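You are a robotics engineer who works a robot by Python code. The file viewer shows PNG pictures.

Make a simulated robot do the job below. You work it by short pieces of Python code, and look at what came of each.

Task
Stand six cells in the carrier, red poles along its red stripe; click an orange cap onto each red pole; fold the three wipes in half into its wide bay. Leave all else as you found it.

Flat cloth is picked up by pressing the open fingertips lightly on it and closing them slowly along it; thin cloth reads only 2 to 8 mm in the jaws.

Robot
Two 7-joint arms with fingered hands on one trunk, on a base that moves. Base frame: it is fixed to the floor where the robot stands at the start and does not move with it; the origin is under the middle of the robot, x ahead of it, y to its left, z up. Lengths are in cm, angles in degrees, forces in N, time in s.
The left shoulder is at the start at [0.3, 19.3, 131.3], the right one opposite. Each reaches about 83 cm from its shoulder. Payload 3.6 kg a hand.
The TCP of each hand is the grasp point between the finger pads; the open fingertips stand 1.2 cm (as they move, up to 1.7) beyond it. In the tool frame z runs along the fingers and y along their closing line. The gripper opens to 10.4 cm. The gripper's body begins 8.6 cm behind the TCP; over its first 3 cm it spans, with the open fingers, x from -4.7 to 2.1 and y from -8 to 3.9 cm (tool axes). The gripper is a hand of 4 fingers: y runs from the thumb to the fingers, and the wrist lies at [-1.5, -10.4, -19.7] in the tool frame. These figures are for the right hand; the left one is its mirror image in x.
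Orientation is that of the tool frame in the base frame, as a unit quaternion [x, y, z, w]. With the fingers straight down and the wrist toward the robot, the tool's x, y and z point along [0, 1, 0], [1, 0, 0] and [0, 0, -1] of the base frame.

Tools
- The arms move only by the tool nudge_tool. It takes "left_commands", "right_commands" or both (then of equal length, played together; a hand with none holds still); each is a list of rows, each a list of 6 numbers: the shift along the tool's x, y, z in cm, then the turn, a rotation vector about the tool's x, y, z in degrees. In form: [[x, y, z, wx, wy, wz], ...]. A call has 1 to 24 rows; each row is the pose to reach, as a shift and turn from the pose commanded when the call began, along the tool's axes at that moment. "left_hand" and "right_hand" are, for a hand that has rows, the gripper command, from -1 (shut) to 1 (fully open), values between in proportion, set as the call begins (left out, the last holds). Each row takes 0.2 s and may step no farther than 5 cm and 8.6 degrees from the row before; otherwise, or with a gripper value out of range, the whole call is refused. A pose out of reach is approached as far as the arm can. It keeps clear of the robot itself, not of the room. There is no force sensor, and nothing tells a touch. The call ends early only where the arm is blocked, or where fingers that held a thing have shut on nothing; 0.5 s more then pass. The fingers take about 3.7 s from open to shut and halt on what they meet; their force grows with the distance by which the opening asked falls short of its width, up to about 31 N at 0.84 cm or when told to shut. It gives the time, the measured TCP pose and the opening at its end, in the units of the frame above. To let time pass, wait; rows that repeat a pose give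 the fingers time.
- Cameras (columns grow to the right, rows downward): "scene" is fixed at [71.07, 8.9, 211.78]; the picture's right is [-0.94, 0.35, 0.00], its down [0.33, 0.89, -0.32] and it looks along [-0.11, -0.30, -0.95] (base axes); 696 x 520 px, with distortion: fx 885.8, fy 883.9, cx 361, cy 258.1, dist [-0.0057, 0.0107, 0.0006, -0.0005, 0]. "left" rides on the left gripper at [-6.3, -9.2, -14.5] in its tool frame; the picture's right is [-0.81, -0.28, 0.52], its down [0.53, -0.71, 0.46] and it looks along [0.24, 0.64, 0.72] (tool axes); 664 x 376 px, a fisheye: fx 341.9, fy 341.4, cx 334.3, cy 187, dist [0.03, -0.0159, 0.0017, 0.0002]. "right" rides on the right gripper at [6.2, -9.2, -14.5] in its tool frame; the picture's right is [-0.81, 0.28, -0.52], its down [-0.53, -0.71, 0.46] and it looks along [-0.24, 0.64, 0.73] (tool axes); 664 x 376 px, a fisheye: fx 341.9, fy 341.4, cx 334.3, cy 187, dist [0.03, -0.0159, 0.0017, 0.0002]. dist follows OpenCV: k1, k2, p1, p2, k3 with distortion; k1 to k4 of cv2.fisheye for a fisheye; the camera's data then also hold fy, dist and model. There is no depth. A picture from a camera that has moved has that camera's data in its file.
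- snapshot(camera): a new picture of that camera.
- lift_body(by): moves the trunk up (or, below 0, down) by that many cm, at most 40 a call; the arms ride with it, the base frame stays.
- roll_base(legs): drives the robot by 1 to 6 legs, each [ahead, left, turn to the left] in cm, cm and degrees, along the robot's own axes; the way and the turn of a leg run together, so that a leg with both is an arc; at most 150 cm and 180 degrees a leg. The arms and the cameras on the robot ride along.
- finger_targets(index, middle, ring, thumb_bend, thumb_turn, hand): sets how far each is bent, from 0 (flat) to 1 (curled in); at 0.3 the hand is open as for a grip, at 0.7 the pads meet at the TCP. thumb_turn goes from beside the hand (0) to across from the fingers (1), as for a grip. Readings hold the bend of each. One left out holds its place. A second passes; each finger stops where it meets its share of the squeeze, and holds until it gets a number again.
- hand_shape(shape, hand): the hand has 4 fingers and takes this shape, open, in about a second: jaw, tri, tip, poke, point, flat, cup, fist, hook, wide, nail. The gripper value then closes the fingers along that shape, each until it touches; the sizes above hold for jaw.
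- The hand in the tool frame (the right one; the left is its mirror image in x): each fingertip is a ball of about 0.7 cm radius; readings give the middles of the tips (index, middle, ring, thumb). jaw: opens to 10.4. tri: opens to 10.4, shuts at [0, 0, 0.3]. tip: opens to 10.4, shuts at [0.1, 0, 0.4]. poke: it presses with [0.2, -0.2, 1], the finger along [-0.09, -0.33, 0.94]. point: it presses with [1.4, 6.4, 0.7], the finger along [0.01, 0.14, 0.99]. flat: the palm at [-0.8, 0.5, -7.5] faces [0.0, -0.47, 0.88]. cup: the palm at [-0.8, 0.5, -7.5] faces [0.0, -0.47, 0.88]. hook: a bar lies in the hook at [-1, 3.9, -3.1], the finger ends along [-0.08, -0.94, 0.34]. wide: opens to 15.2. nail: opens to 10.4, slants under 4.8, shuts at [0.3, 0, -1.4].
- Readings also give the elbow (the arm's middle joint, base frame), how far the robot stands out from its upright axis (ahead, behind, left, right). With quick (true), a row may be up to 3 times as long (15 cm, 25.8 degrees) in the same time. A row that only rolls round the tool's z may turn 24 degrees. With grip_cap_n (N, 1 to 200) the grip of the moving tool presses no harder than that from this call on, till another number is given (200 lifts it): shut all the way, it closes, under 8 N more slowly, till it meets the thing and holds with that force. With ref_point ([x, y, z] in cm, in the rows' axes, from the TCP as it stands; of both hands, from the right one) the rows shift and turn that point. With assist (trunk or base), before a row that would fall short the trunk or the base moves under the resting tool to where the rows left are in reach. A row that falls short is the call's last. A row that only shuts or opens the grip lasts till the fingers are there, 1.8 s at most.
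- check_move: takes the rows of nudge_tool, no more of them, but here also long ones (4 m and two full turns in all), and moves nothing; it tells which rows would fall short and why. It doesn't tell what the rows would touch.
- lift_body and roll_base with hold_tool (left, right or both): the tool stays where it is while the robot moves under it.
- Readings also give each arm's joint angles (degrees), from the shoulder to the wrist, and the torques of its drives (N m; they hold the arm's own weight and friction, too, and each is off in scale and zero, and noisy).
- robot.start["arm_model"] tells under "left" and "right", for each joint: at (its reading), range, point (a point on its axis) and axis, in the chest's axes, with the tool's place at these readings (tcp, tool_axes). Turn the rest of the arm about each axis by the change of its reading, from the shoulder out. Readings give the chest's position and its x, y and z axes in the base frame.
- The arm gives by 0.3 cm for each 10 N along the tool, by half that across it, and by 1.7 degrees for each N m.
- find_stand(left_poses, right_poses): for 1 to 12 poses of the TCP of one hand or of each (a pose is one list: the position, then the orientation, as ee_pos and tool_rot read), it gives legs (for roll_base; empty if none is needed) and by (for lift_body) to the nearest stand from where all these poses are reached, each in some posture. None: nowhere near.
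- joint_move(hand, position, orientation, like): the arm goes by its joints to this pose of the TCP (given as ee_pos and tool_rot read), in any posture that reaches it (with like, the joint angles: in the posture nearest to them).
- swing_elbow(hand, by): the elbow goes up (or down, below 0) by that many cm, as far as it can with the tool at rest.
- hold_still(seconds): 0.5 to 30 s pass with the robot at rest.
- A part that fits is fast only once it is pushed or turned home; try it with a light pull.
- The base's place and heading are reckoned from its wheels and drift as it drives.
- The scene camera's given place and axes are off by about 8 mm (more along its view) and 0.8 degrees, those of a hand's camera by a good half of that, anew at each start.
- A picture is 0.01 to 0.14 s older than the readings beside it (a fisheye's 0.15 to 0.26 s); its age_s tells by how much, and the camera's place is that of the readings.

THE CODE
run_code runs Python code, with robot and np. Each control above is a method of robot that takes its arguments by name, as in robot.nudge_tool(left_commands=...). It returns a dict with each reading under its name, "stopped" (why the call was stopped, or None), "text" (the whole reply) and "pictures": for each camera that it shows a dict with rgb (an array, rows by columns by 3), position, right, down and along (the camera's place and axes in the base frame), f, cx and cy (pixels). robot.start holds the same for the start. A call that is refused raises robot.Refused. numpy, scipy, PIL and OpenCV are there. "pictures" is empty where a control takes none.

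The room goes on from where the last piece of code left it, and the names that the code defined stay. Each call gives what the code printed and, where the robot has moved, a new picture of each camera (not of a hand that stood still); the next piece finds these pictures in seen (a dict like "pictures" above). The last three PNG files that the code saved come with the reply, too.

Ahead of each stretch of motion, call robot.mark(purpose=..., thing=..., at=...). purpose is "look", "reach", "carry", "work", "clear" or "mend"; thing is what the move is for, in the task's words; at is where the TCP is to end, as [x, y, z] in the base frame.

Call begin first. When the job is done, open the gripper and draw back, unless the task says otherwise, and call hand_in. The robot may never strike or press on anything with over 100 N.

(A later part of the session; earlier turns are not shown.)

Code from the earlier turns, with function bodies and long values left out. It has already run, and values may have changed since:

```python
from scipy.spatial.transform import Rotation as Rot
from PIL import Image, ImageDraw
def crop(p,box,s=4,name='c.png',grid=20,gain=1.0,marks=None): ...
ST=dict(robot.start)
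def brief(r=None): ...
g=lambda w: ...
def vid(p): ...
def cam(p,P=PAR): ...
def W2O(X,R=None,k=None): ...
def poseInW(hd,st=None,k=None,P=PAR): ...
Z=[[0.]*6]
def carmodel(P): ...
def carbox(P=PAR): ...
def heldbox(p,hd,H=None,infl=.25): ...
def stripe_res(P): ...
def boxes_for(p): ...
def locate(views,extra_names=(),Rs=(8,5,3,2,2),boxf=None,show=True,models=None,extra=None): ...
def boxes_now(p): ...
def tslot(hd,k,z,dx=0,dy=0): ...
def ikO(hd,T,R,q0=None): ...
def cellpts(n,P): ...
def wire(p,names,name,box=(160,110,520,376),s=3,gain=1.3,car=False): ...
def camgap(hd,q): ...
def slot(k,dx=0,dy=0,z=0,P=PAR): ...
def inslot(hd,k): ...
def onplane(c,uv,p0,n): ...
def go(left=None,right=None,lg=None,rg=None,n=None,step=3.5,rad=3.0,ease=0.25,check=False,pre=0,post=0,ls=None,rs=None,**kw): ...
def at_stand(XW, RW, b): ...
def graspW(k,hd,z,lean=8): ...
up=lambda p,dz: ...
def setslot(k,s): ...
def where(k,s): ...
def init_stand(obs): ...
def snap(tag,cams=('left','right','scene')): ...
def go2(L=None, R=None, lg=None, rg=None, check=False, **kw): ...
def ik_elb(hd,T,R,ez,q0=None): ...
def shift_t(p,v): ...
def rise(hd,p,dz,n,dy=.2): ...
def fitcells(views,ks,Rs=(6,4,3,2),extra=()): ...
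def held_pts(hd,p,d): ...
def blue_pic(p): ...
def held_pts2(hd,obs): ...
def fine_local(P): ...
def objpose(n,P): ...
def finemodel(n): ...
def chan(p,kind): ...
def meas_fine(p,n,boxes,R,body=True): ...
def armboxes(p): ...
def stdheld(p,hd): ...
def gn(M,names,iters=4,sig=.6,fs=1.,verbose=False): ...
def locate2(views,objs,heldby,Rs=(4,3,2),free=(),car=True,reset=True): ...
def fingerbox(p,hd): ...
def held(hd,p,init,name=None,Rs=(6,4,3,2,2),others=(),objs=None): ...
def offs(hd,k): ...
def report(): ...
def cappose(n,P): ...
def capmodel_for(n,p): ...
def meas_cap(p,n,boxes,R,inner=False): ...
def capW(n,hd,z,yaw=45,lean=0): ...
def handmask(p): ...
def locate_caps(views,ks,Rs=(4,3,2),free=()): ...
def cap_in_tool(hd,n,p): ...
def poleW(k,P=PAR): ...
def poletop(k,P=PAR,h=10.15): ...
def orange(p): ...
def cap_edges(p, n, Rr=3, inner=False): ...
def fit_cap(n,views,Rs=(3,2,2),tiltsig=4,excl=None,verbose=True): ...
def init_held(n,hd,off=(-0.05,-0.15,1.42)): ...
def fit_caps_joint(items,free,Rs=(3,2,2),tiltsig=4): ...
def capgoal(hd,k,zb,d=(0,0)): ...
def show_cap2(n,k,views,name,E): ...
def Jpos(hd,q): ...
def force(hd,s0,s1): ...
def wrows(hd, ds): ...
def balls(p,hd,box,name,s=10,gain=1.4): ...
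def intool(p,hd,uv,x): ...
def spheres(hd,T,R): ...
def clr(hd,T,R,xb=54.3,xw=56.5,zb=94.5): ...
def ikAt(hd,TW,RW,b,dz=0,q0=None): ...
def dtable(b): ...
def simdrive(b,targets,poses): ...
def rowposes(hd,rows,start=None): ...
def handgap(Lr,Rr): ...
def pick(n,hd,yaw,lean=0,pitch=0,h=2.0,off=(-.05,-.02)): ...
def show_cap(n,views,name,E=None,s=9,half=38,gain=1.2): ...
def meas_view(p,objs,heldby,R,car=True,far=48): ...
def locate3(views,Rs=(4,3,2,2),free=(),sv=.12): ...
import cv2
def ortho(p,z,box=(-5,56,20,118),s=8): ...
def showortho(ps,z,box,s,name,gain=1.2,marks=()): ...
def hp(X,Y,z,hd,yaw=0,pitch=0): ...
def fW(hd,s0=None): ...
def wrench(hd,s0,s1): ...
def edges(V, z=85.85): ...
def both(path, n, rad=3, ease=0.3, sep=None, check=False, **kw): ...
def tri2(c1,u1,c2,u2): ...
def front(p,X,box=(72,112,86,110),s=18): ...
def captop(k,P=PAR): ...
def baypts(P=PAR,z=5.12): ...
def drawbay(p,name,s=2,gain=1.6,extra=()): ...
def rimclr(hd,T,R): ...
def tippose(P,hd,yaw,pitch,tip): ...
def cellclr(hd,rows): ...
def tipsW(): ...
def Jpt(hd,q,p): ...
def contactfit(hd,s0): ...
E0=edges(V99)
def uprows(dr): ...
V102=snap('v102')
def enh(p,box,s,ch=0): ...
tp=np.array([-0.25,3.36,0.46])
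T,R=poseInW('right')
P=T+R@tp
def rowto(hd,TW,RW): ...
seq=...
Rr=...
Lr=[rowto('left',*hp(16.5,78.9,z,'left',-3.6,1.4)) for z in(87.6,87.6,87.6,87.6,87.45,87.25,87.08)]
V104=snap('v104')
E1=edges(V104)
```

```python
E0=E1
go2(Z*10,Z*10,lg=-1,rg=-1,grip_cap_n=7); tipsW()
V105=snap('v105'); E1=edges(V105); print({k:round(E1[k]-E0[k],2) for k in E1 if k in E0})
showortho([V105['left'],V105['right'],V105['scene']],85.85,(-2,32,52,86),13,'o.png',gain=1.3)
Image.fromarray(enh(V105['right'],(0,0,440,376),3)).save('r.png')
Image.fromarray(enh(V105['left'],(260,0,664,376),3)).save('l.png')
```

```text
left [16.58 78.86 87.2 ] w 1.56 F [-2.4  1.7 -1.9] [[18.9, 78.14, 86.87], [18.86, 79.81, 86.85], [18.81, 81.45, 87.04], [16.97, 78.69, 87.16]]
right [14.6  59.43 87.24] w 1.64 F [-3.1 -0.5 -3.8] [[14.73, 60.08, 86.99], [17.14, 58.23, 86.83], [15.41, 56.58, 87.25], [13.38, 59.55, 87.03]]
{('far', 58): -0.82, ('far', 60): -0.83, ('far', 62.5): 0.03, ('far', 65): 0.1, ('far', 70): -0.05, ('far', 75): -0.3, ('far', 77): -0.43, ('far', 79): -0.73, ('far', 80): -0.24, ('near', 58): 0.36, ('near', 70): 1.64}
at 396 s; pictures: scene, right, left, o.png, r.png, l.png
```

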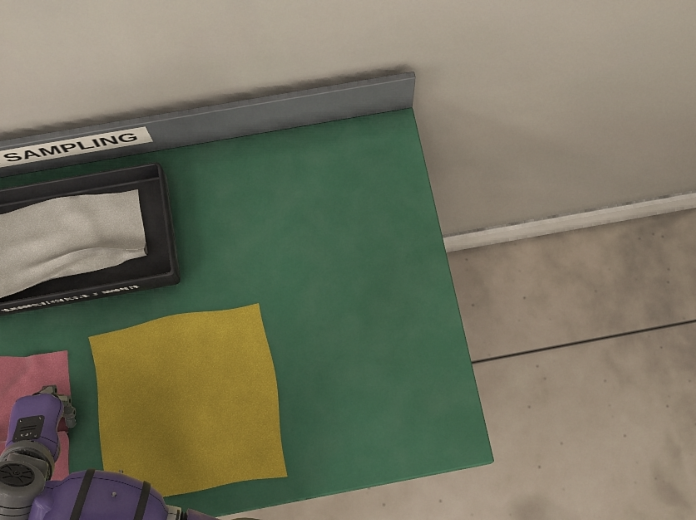

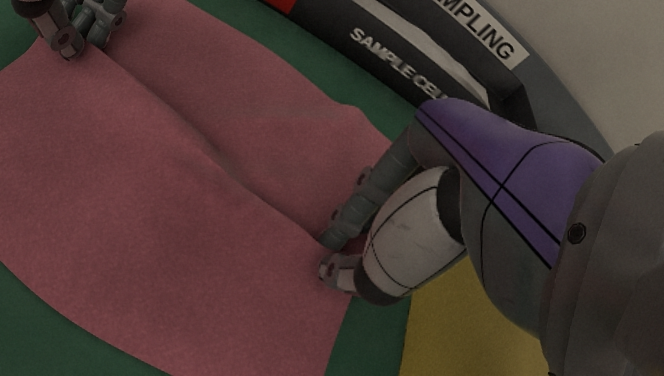

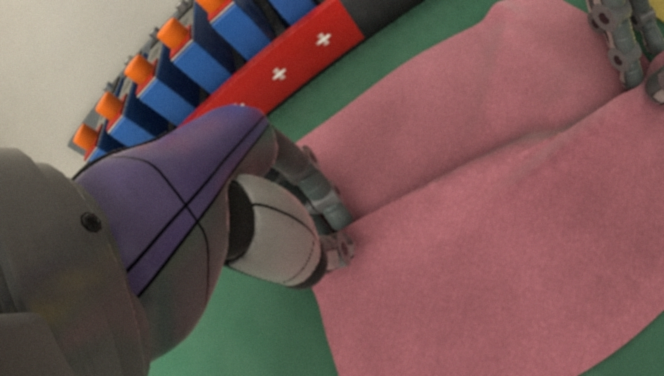

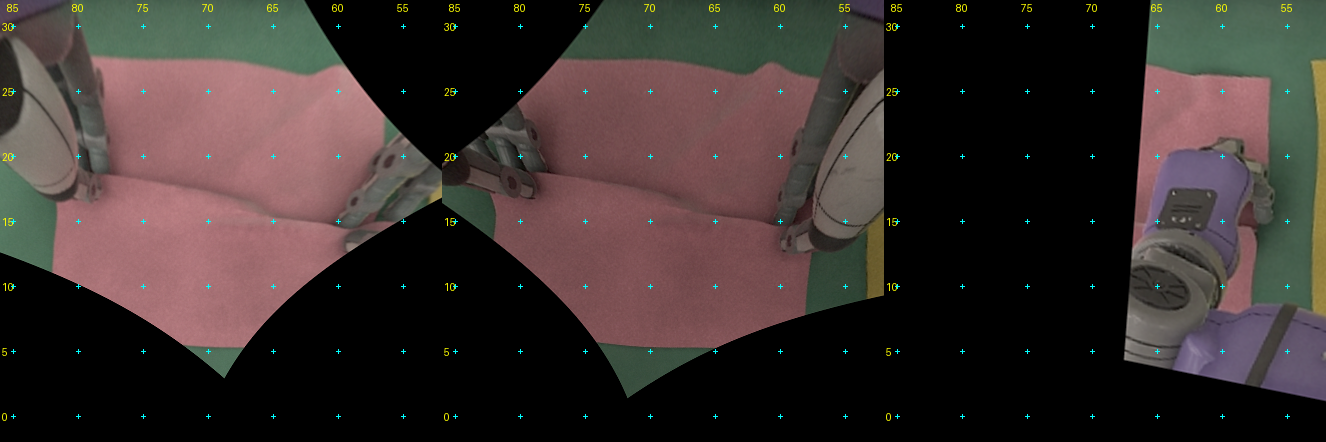

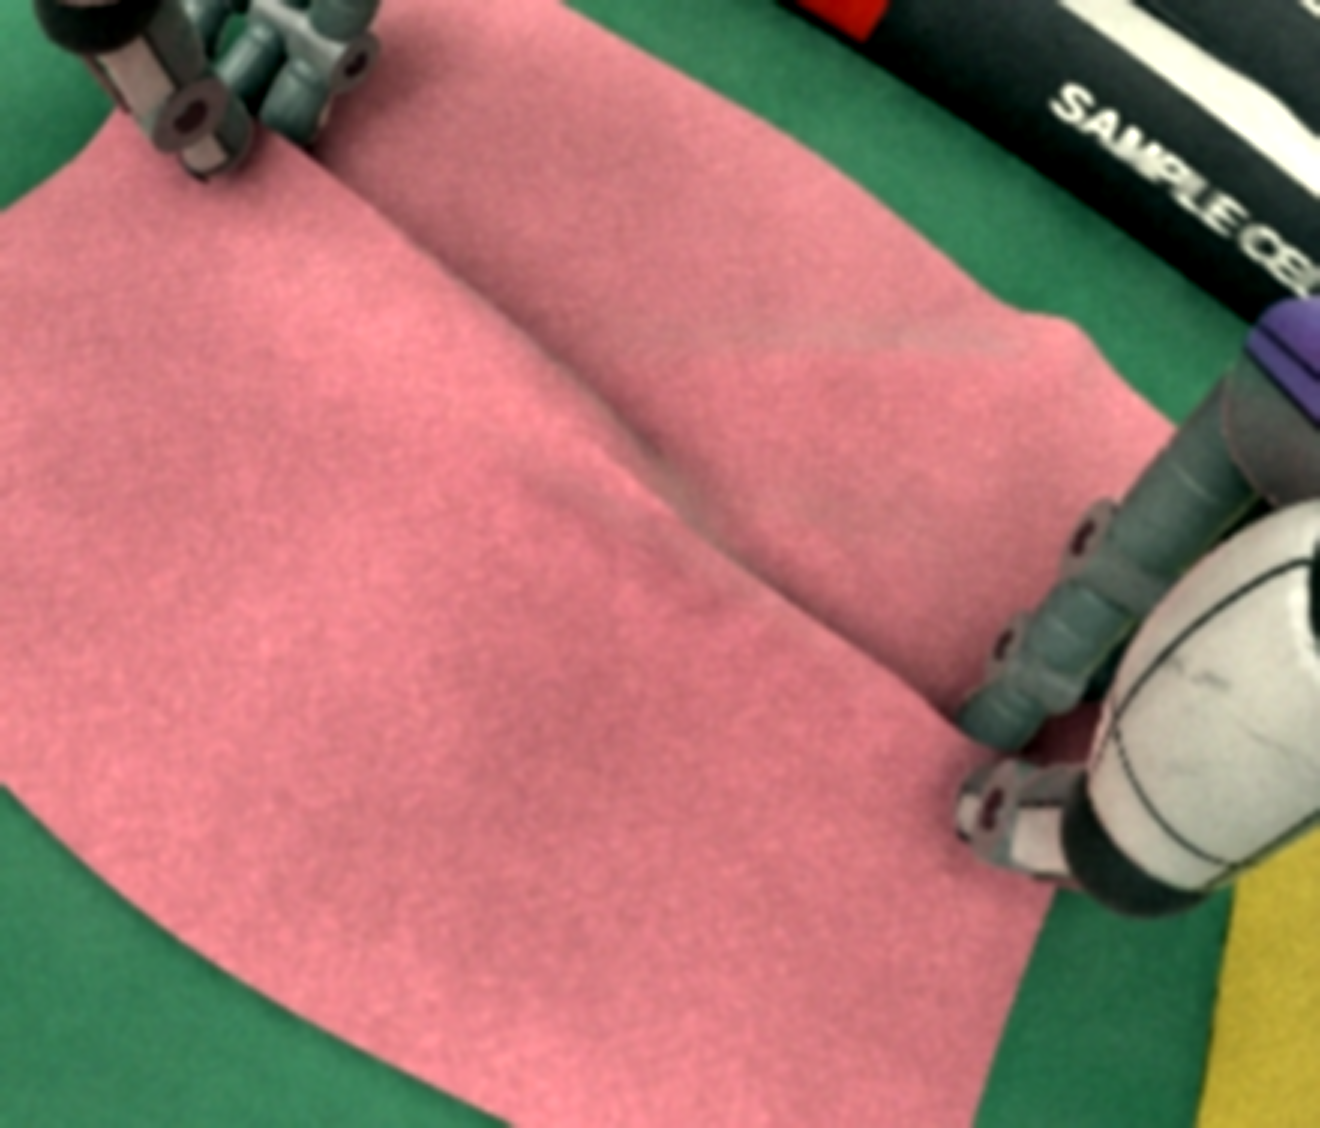

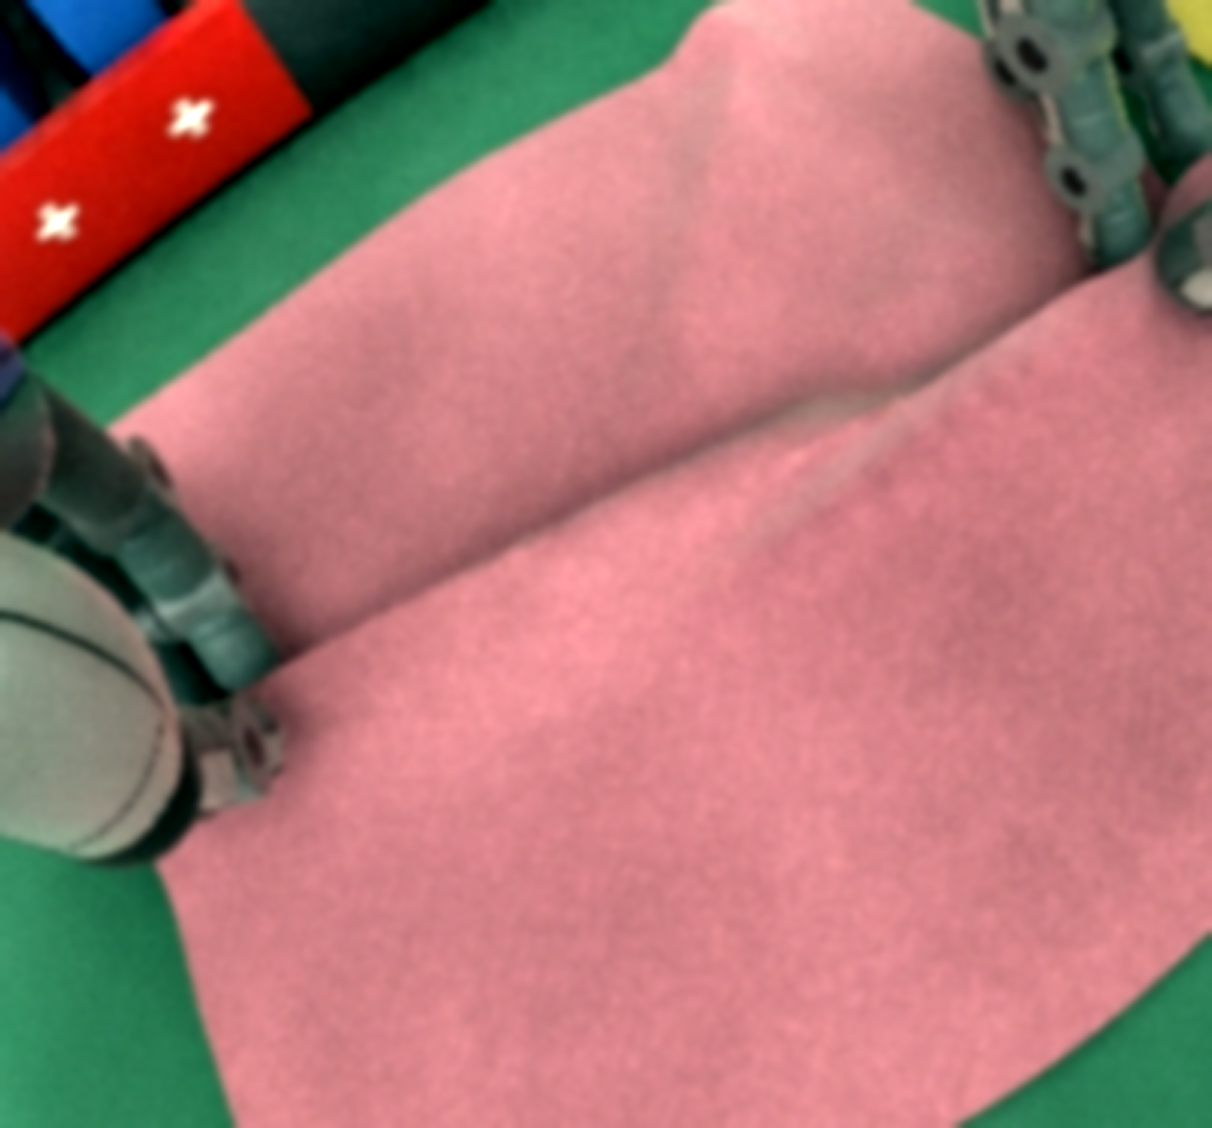

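```python
robot.mark(purpose='carry',thing='pink wipe',at=[float(x) for x in W2O([14.6,59.4,91])])
dz=[0,0,0,.1,.2,.35,.6,1.0,1.6,2.4,3.3,4.0]
go2(wrows('left',[(0,0,d) for d in dz]),wrows('right',[(0,0,d) for d in dz]),lg=-1,rg=-1,grip_cap_n=15); tipsW()
V106=snap('v106')
Image.fromarray(enh(V106['right'],(0,0,440,376),3)).save('r.png')
Image.fromarray(enh(V106['left'],(260,0,664,376),3)).save('l.png')
```

```text
left [16.55 78.83 91.11] w 0.32 F [ 2.5  0.8 -1.1] [[18.37, 78.06, 90.69], [18.02, 79.9, 90.79], [18.24, 81.38, 91.09], [17.84, 78.78, 91.23]]
right [14.56 59.43 91.14] w 0.44 F [ 0.6  0.9 -1.7] [[14.76, 59.64, 90.73], [15.91, 58.16, 90.93], [14.84, 56.62, 91.0], [13.53, 59.07, 90.92]]
at 400 s; pictures: scene, right, left, r.png, l.png
```

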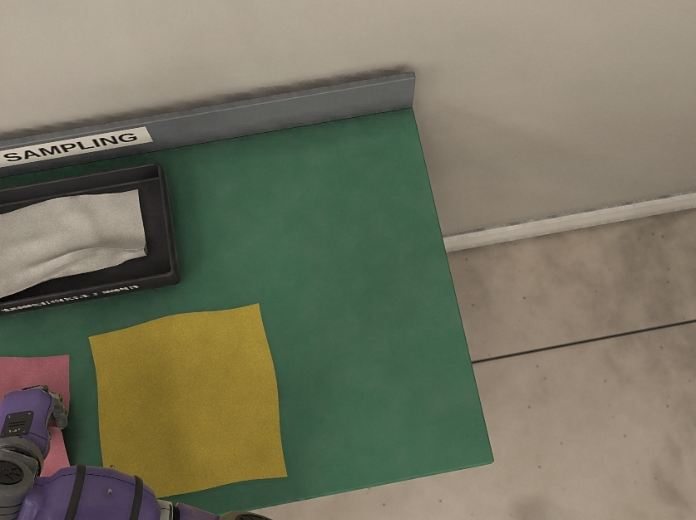

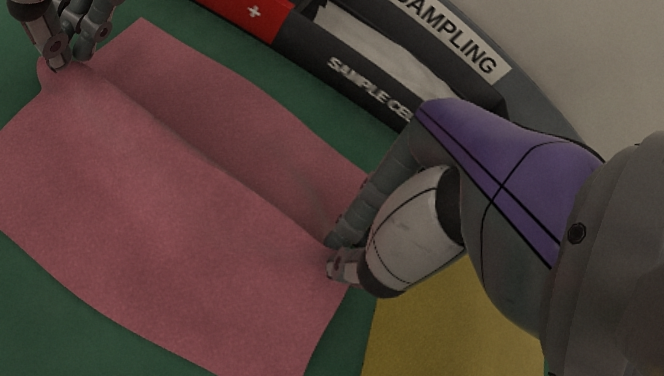

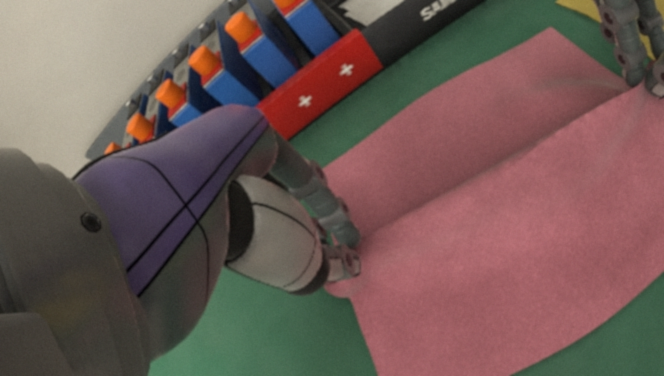

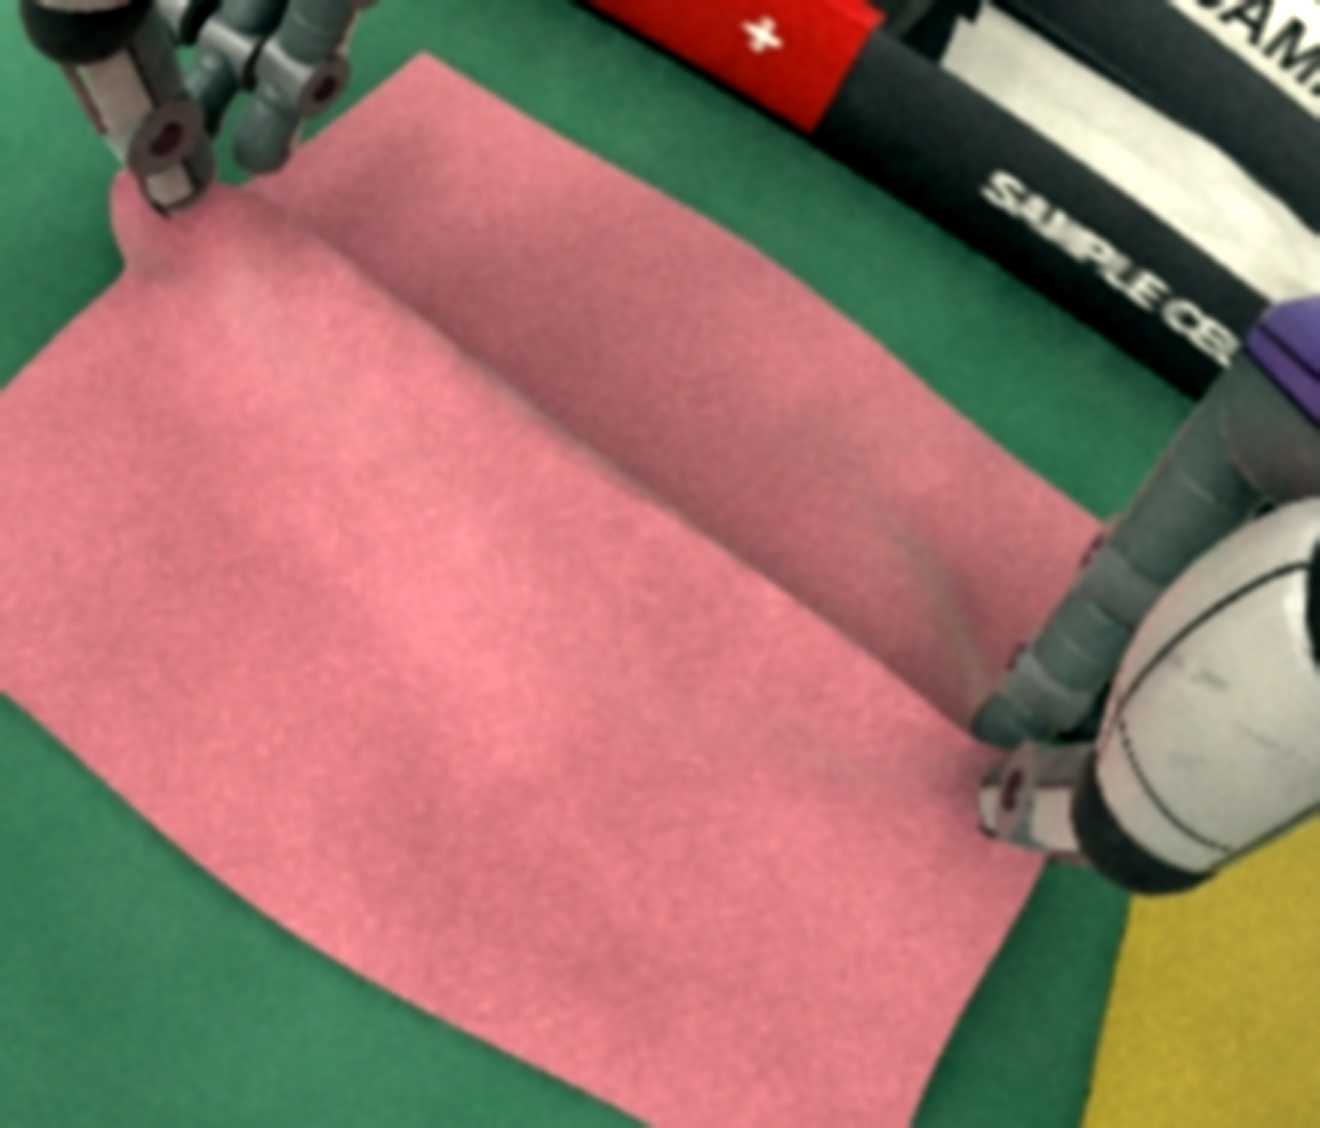

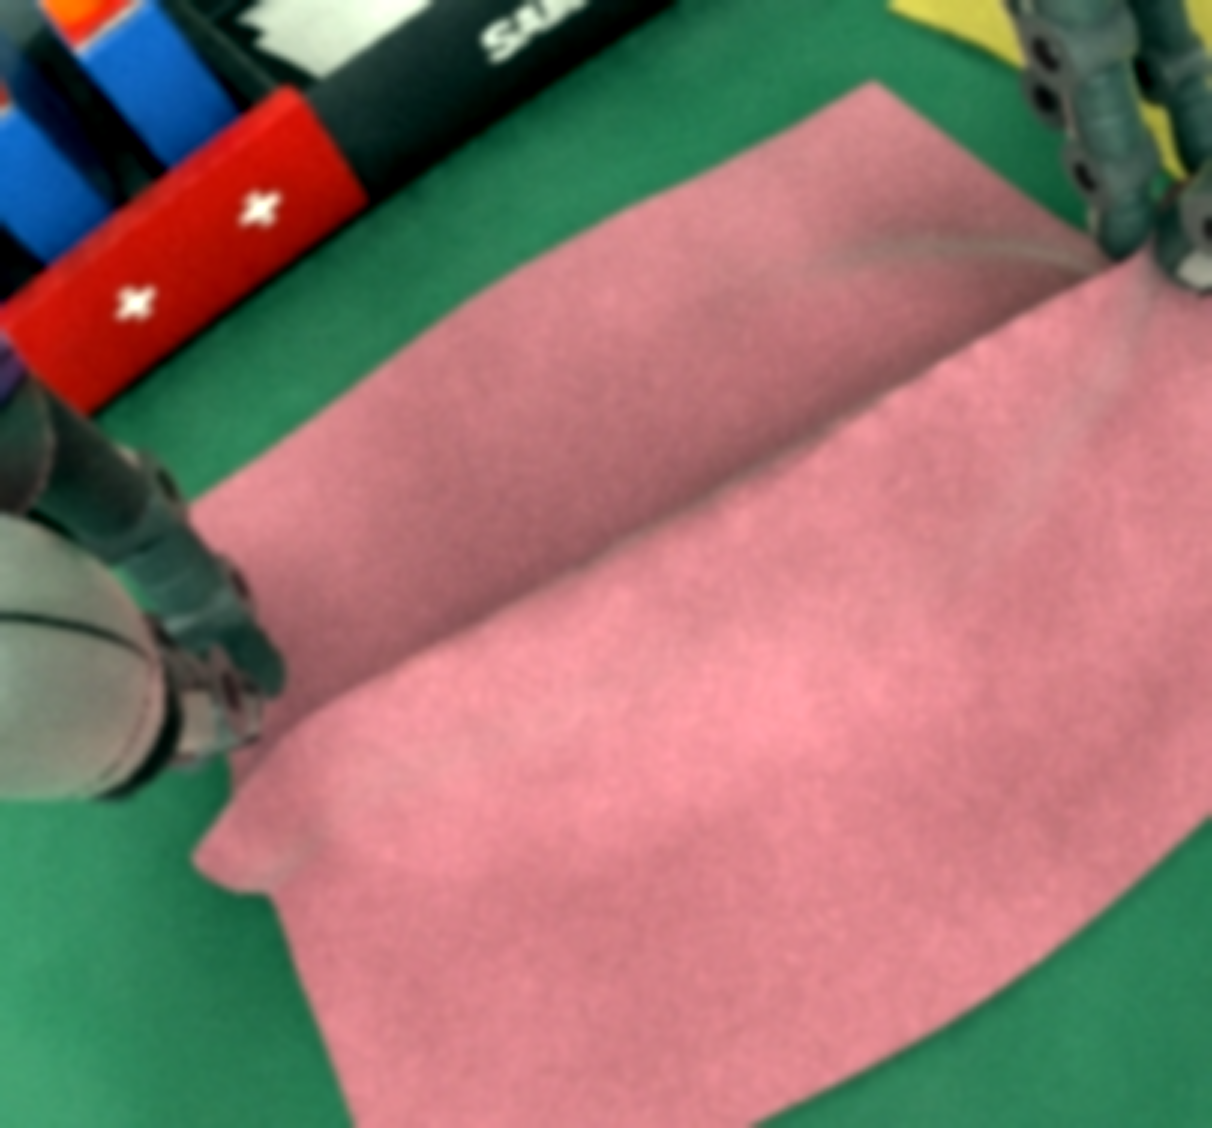

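```python
cl,cr=cam(V106['left']),cam(V106['right'])
print(tri2(cl,(324.5,286),cr,(37.5,66)), tri2(cl,(351,298),cr,(42,90)))
print(edges(V106))
a=[]
for z in(85.85,88.5):
    showortho([V106['left'],V106['right']],z,(0,32,52,86),18,'o.png',gain=1.3); a.append(np.array(Image.open('o.png')))
Image.fromarray(np.vstack(a)).save('o.png')
```

```text
(array([16.5, 81.6, 88.1]), np.float64(0.58)) (array([15.8, 80.8, 86.7]), np.float64(0.09))
{('far', 58): 25.56, ('far', 60): 25.8, ('far', 62.5): 26.29, ('far', 65): 26.92, ('far', 70): 27.55, ('far', 75): 27.45, ('far', 77): 27.5, ('far', 79): 27.84, ('far', 80): 29.44, ('near', 65): 6.3, ('near', 70): 6.46, ('near', 75): 6.96}
at 400 s; pictures: o.png
```

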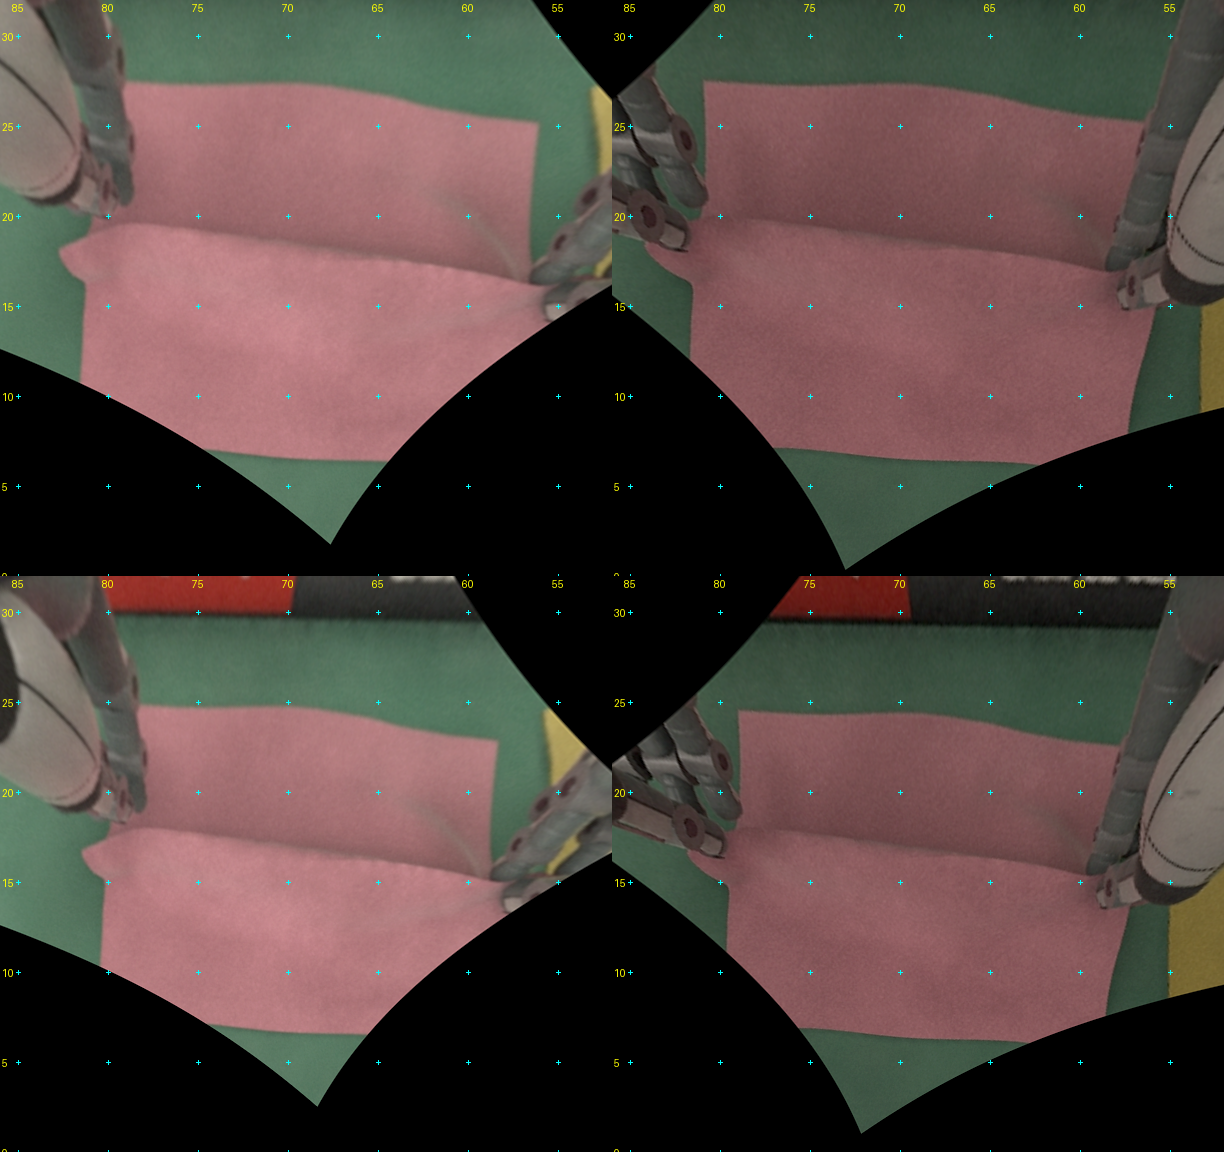

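```python
robot.mark(purpose='mend',thing='pink wipe',at=[float(x) for x in W2O([17.2,78.5,87.4])])
Lr=[rowto('left',*hp(X,Y,z,'left',-3.6,p_)) for X,Y,z,p_ in((16.6,78.8,91.1,1.3),(16.8,78.7,91.1,1.1),(17,78.6,91.1,.9),(17.15,78.5,91,.8),(17.2,78.5,90.6,.8),(17.2,78.5,89.9,.8),(17.2,78.5,89.1,.8),(17.2,78.5,88.3,.8),(17.2,78.5,87.7,.8),(17.2,78.5,87.35,.8))]
go2(Lr,None,lg=g(4.4)); tipsW()
V107=snap('v107',('left','right'))
Image.fromarray(enh(V107['right'],(0,0,300,250),4)).save('r.png')
Image.fromarray(enh(V107['left'],(240,120,500,376),4)).save('l.png')
```

```text
left [17.13 78.57 87.31] w 4.32 F [-1.8  1.1  1.2] [[19.94, 77.83, 86.85], [20.03, 79.59, 86.81], [20.31, 81.09, 87.17], [14.19, 78.76, 87.07]]
right [14.57 59.43 91.12] w 0.44 F [-0.6 -0.2 -1. ] [[14.77, 59.65, 90.71], [15.92, 58.16, 90.91], [14.85, 56.62, 90.98], [13.54, 59.07, 90.9]]
at 403 s; pictures: scene, left, r.png, l.png
```

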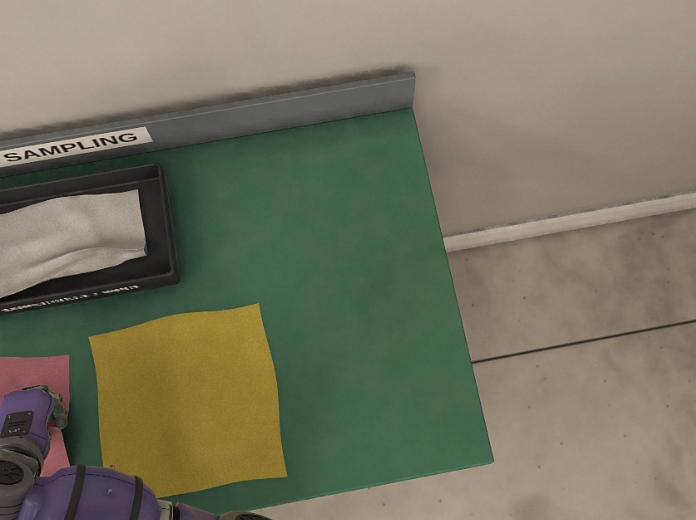

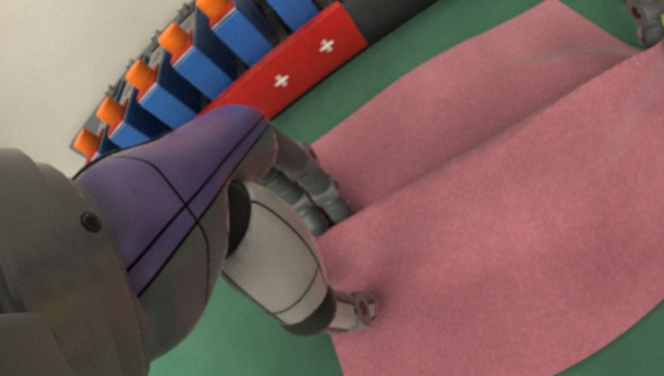

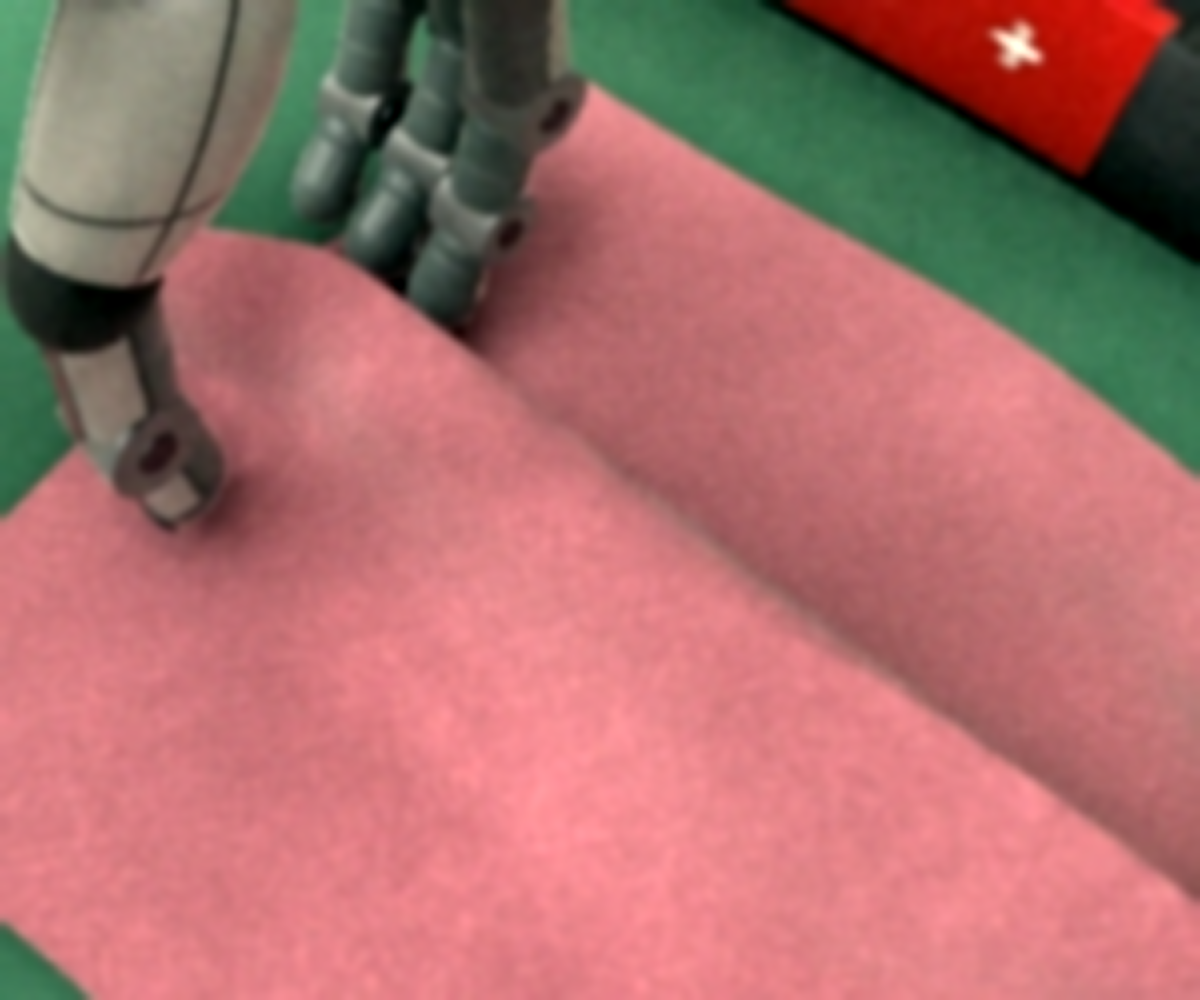

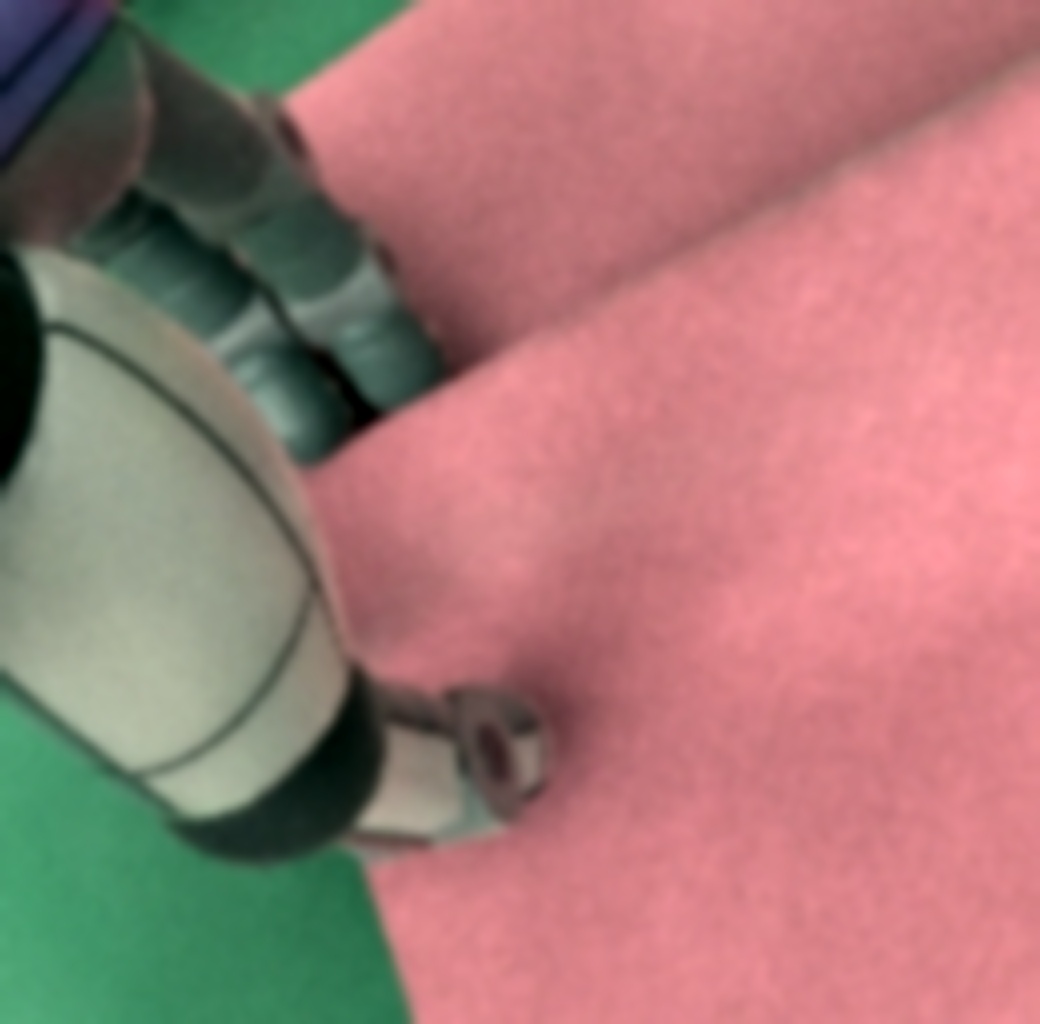

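```python
go2(Z*6,None,lg=-1,grip_cap_n=15); tipsW()
V108=snap('v108',('left','right'))
Image.fromarray(enh(V108['right'],(0,0,300,250),4)).save('r.png')
Image.fromarray(enh(V108['left'],(240,120,500,376),4)).save('l.png')
```

```text
left [17.22 78.55 87.47] w 0.0 F [-0.8  1.2 -2.8] [[17.28, 77.86, 87.14], [17.71, 79.59, 86.94], [17.34, 81.2, 87.41], [16.14, 78.54, 87.15]]
right [14.57 59.43 91.11] w 0.4 F [-0.8 -0.9 -0.8] [[14.77, 59.65, 90.7], [15.92, 58.16, 90.9], [14.85, 56.62, 90.97], [13.54, 59.07, 90.89]]
at 407 s; pictures: scene, left, r.png, l.png
```

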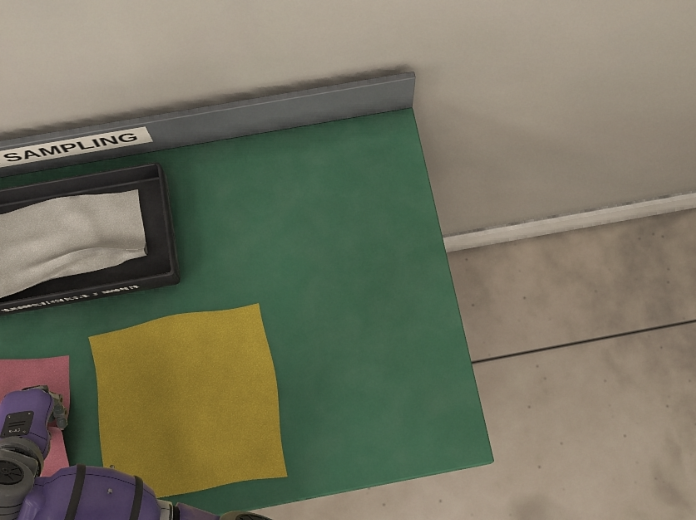

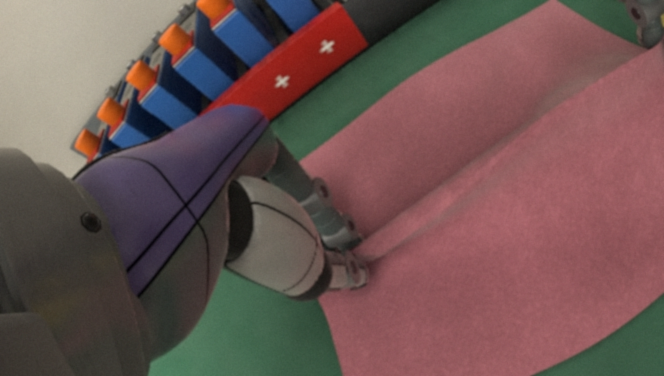

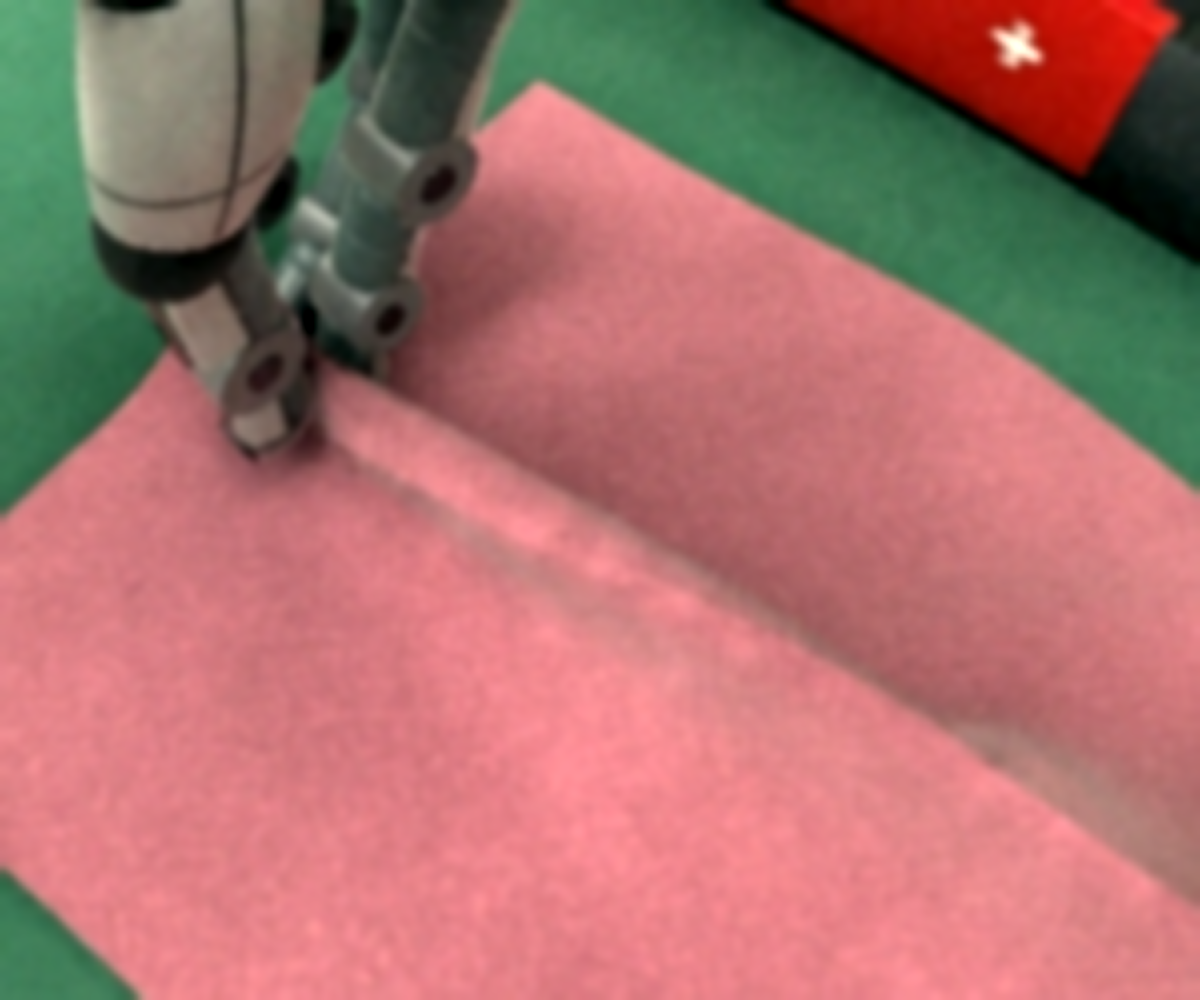

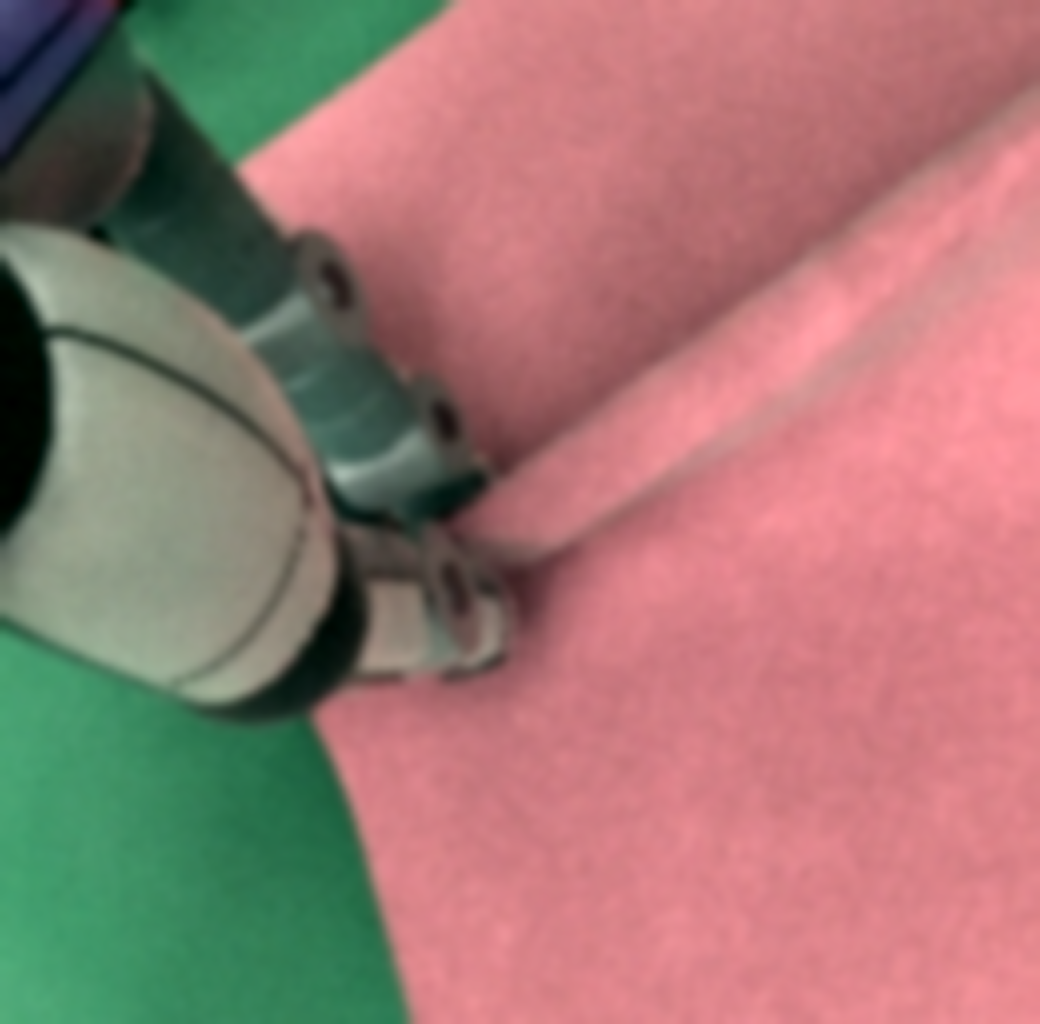

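```python
robot.mark(purpose='carry',thing='pink wipe',at=[float(x) for x in W2O([14.6,59.4,94])])
dl=[.3,.8,1.5,2.3,3.1,3.9,4.7,5.5,6.2,6.7]; dr=[0,0,0,0,.1,.5,1.1,1.8,2.5,3.0]
go2(wrows('left',[(-d*.1,0,d) for d in dl]),wrows('right',[(d*.2,0,d) for d in dr])); tipsW()
V109=snap('v109',('left','right'))
```

```text
left [16.57 78.55 94.  ] w 0.0 F [0.5 1.7 0.4] [[16.7, 78.06, 93.59], [16.98, 79.61, 93.41], [16.69, 81.21, 93.94], [15.44, 78.59, 93.56]]
right [15.13 59.46 94.14] w 0.4 F [ 0.4 -0.7 -0.6] [[15.33, 59.67, 93.73], [16.48, 58.19, 93.93], [15.4, 56.65, 94.0], [14.09, 59.1, 93.92]]
at 411 s; pictures: scene, right, left
```

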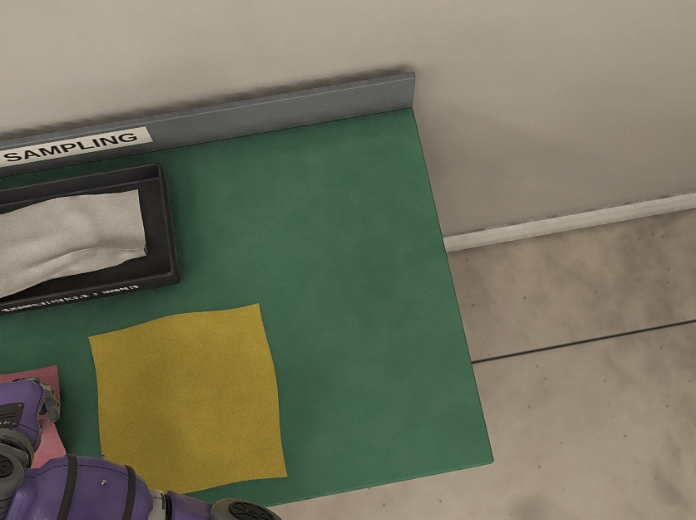

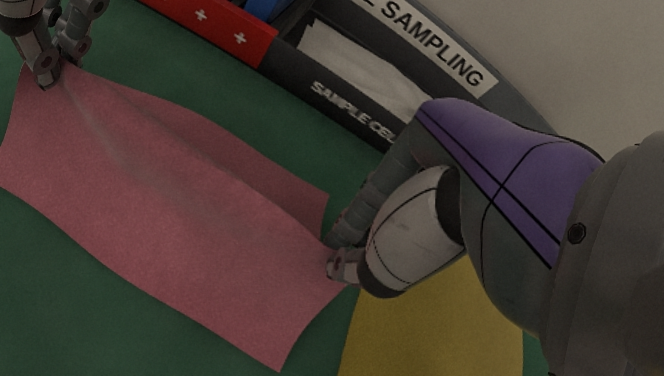

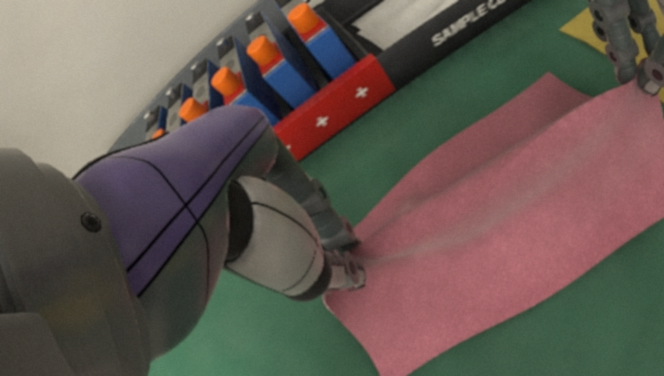

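```python
a,b=poseInW('left')[0],poseInW('right')[0]; print(a,b,np.linalg.norm(a-b))
Lr,Rr=both([(16.3,68.5,101,-1,-3.6),(23,57,106,-8,-1.5),(36,54.9,106.3,-15,-0.8),(47.6,54.8,105.3,-20,-0.8),(48.3,54.8,101.3,-20,-0.8)],24,rad=4,ease=.22,sep=19.3)
st=lambda rows:np.linalg.norm(np.diff(np.array([[0]*6]+rows)[:,:3],axis=0),axis=1).max().round(1)
print(handgap(Lr,Rr).min(),st(Lr),st(Rr))
if go2(Lr,Rr,check=True):
    robot.mark(purpose='carry',thing='pink wipe',at=[float(x) for x in W2O([48.2,45.2,101.3])])
    go2(Lr,Rr); brief()
    V110=snap('v110')
    crop(V110['scene'],(0,130,260,390),4,'s.png'); drawbay(V110['left'],'l.png',gain=1.1); drawbay(V110['right'],'r.png')
    print(poseInW('left')[0],poseInW('right')[0])
```

```text
[16.57 78.55 94.  ] [15.13 59.46 94.14] 19.147754437531333
1.8 2.5 2.6
24 rows: every row is in reach
t 415.9 stopped None base [105.33, 12.16, -101.2] out [71.0, 26.0, 31.0, 31.0] chest [105.6, 13.54, 131.55] trunk [-53.6, 0.0]
  left [101.55, -55.96, 101.21] [0.979, -0.106, -0.016, 0.174] w 0.0 q [54.4, 10.6, -36.2, 66.9, 4.5, -52.5, 33.8] elb [123.4, -16.9, 112.2]
  right [82.66, -51.95, 101.23] [0.979, -0.104, -0.02, 0.173] w 0.4 q [53.9, 10.9, -36.4, 68.2, 2.4, -54.3, 36.7] elb [77.5, -7.7, 112.0]
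[ 48.39  64.28 101.21] [ 48.13  44.98 101.23]
at 418 s; pictures: scene, right, left, s.png, l.png, r.png
```

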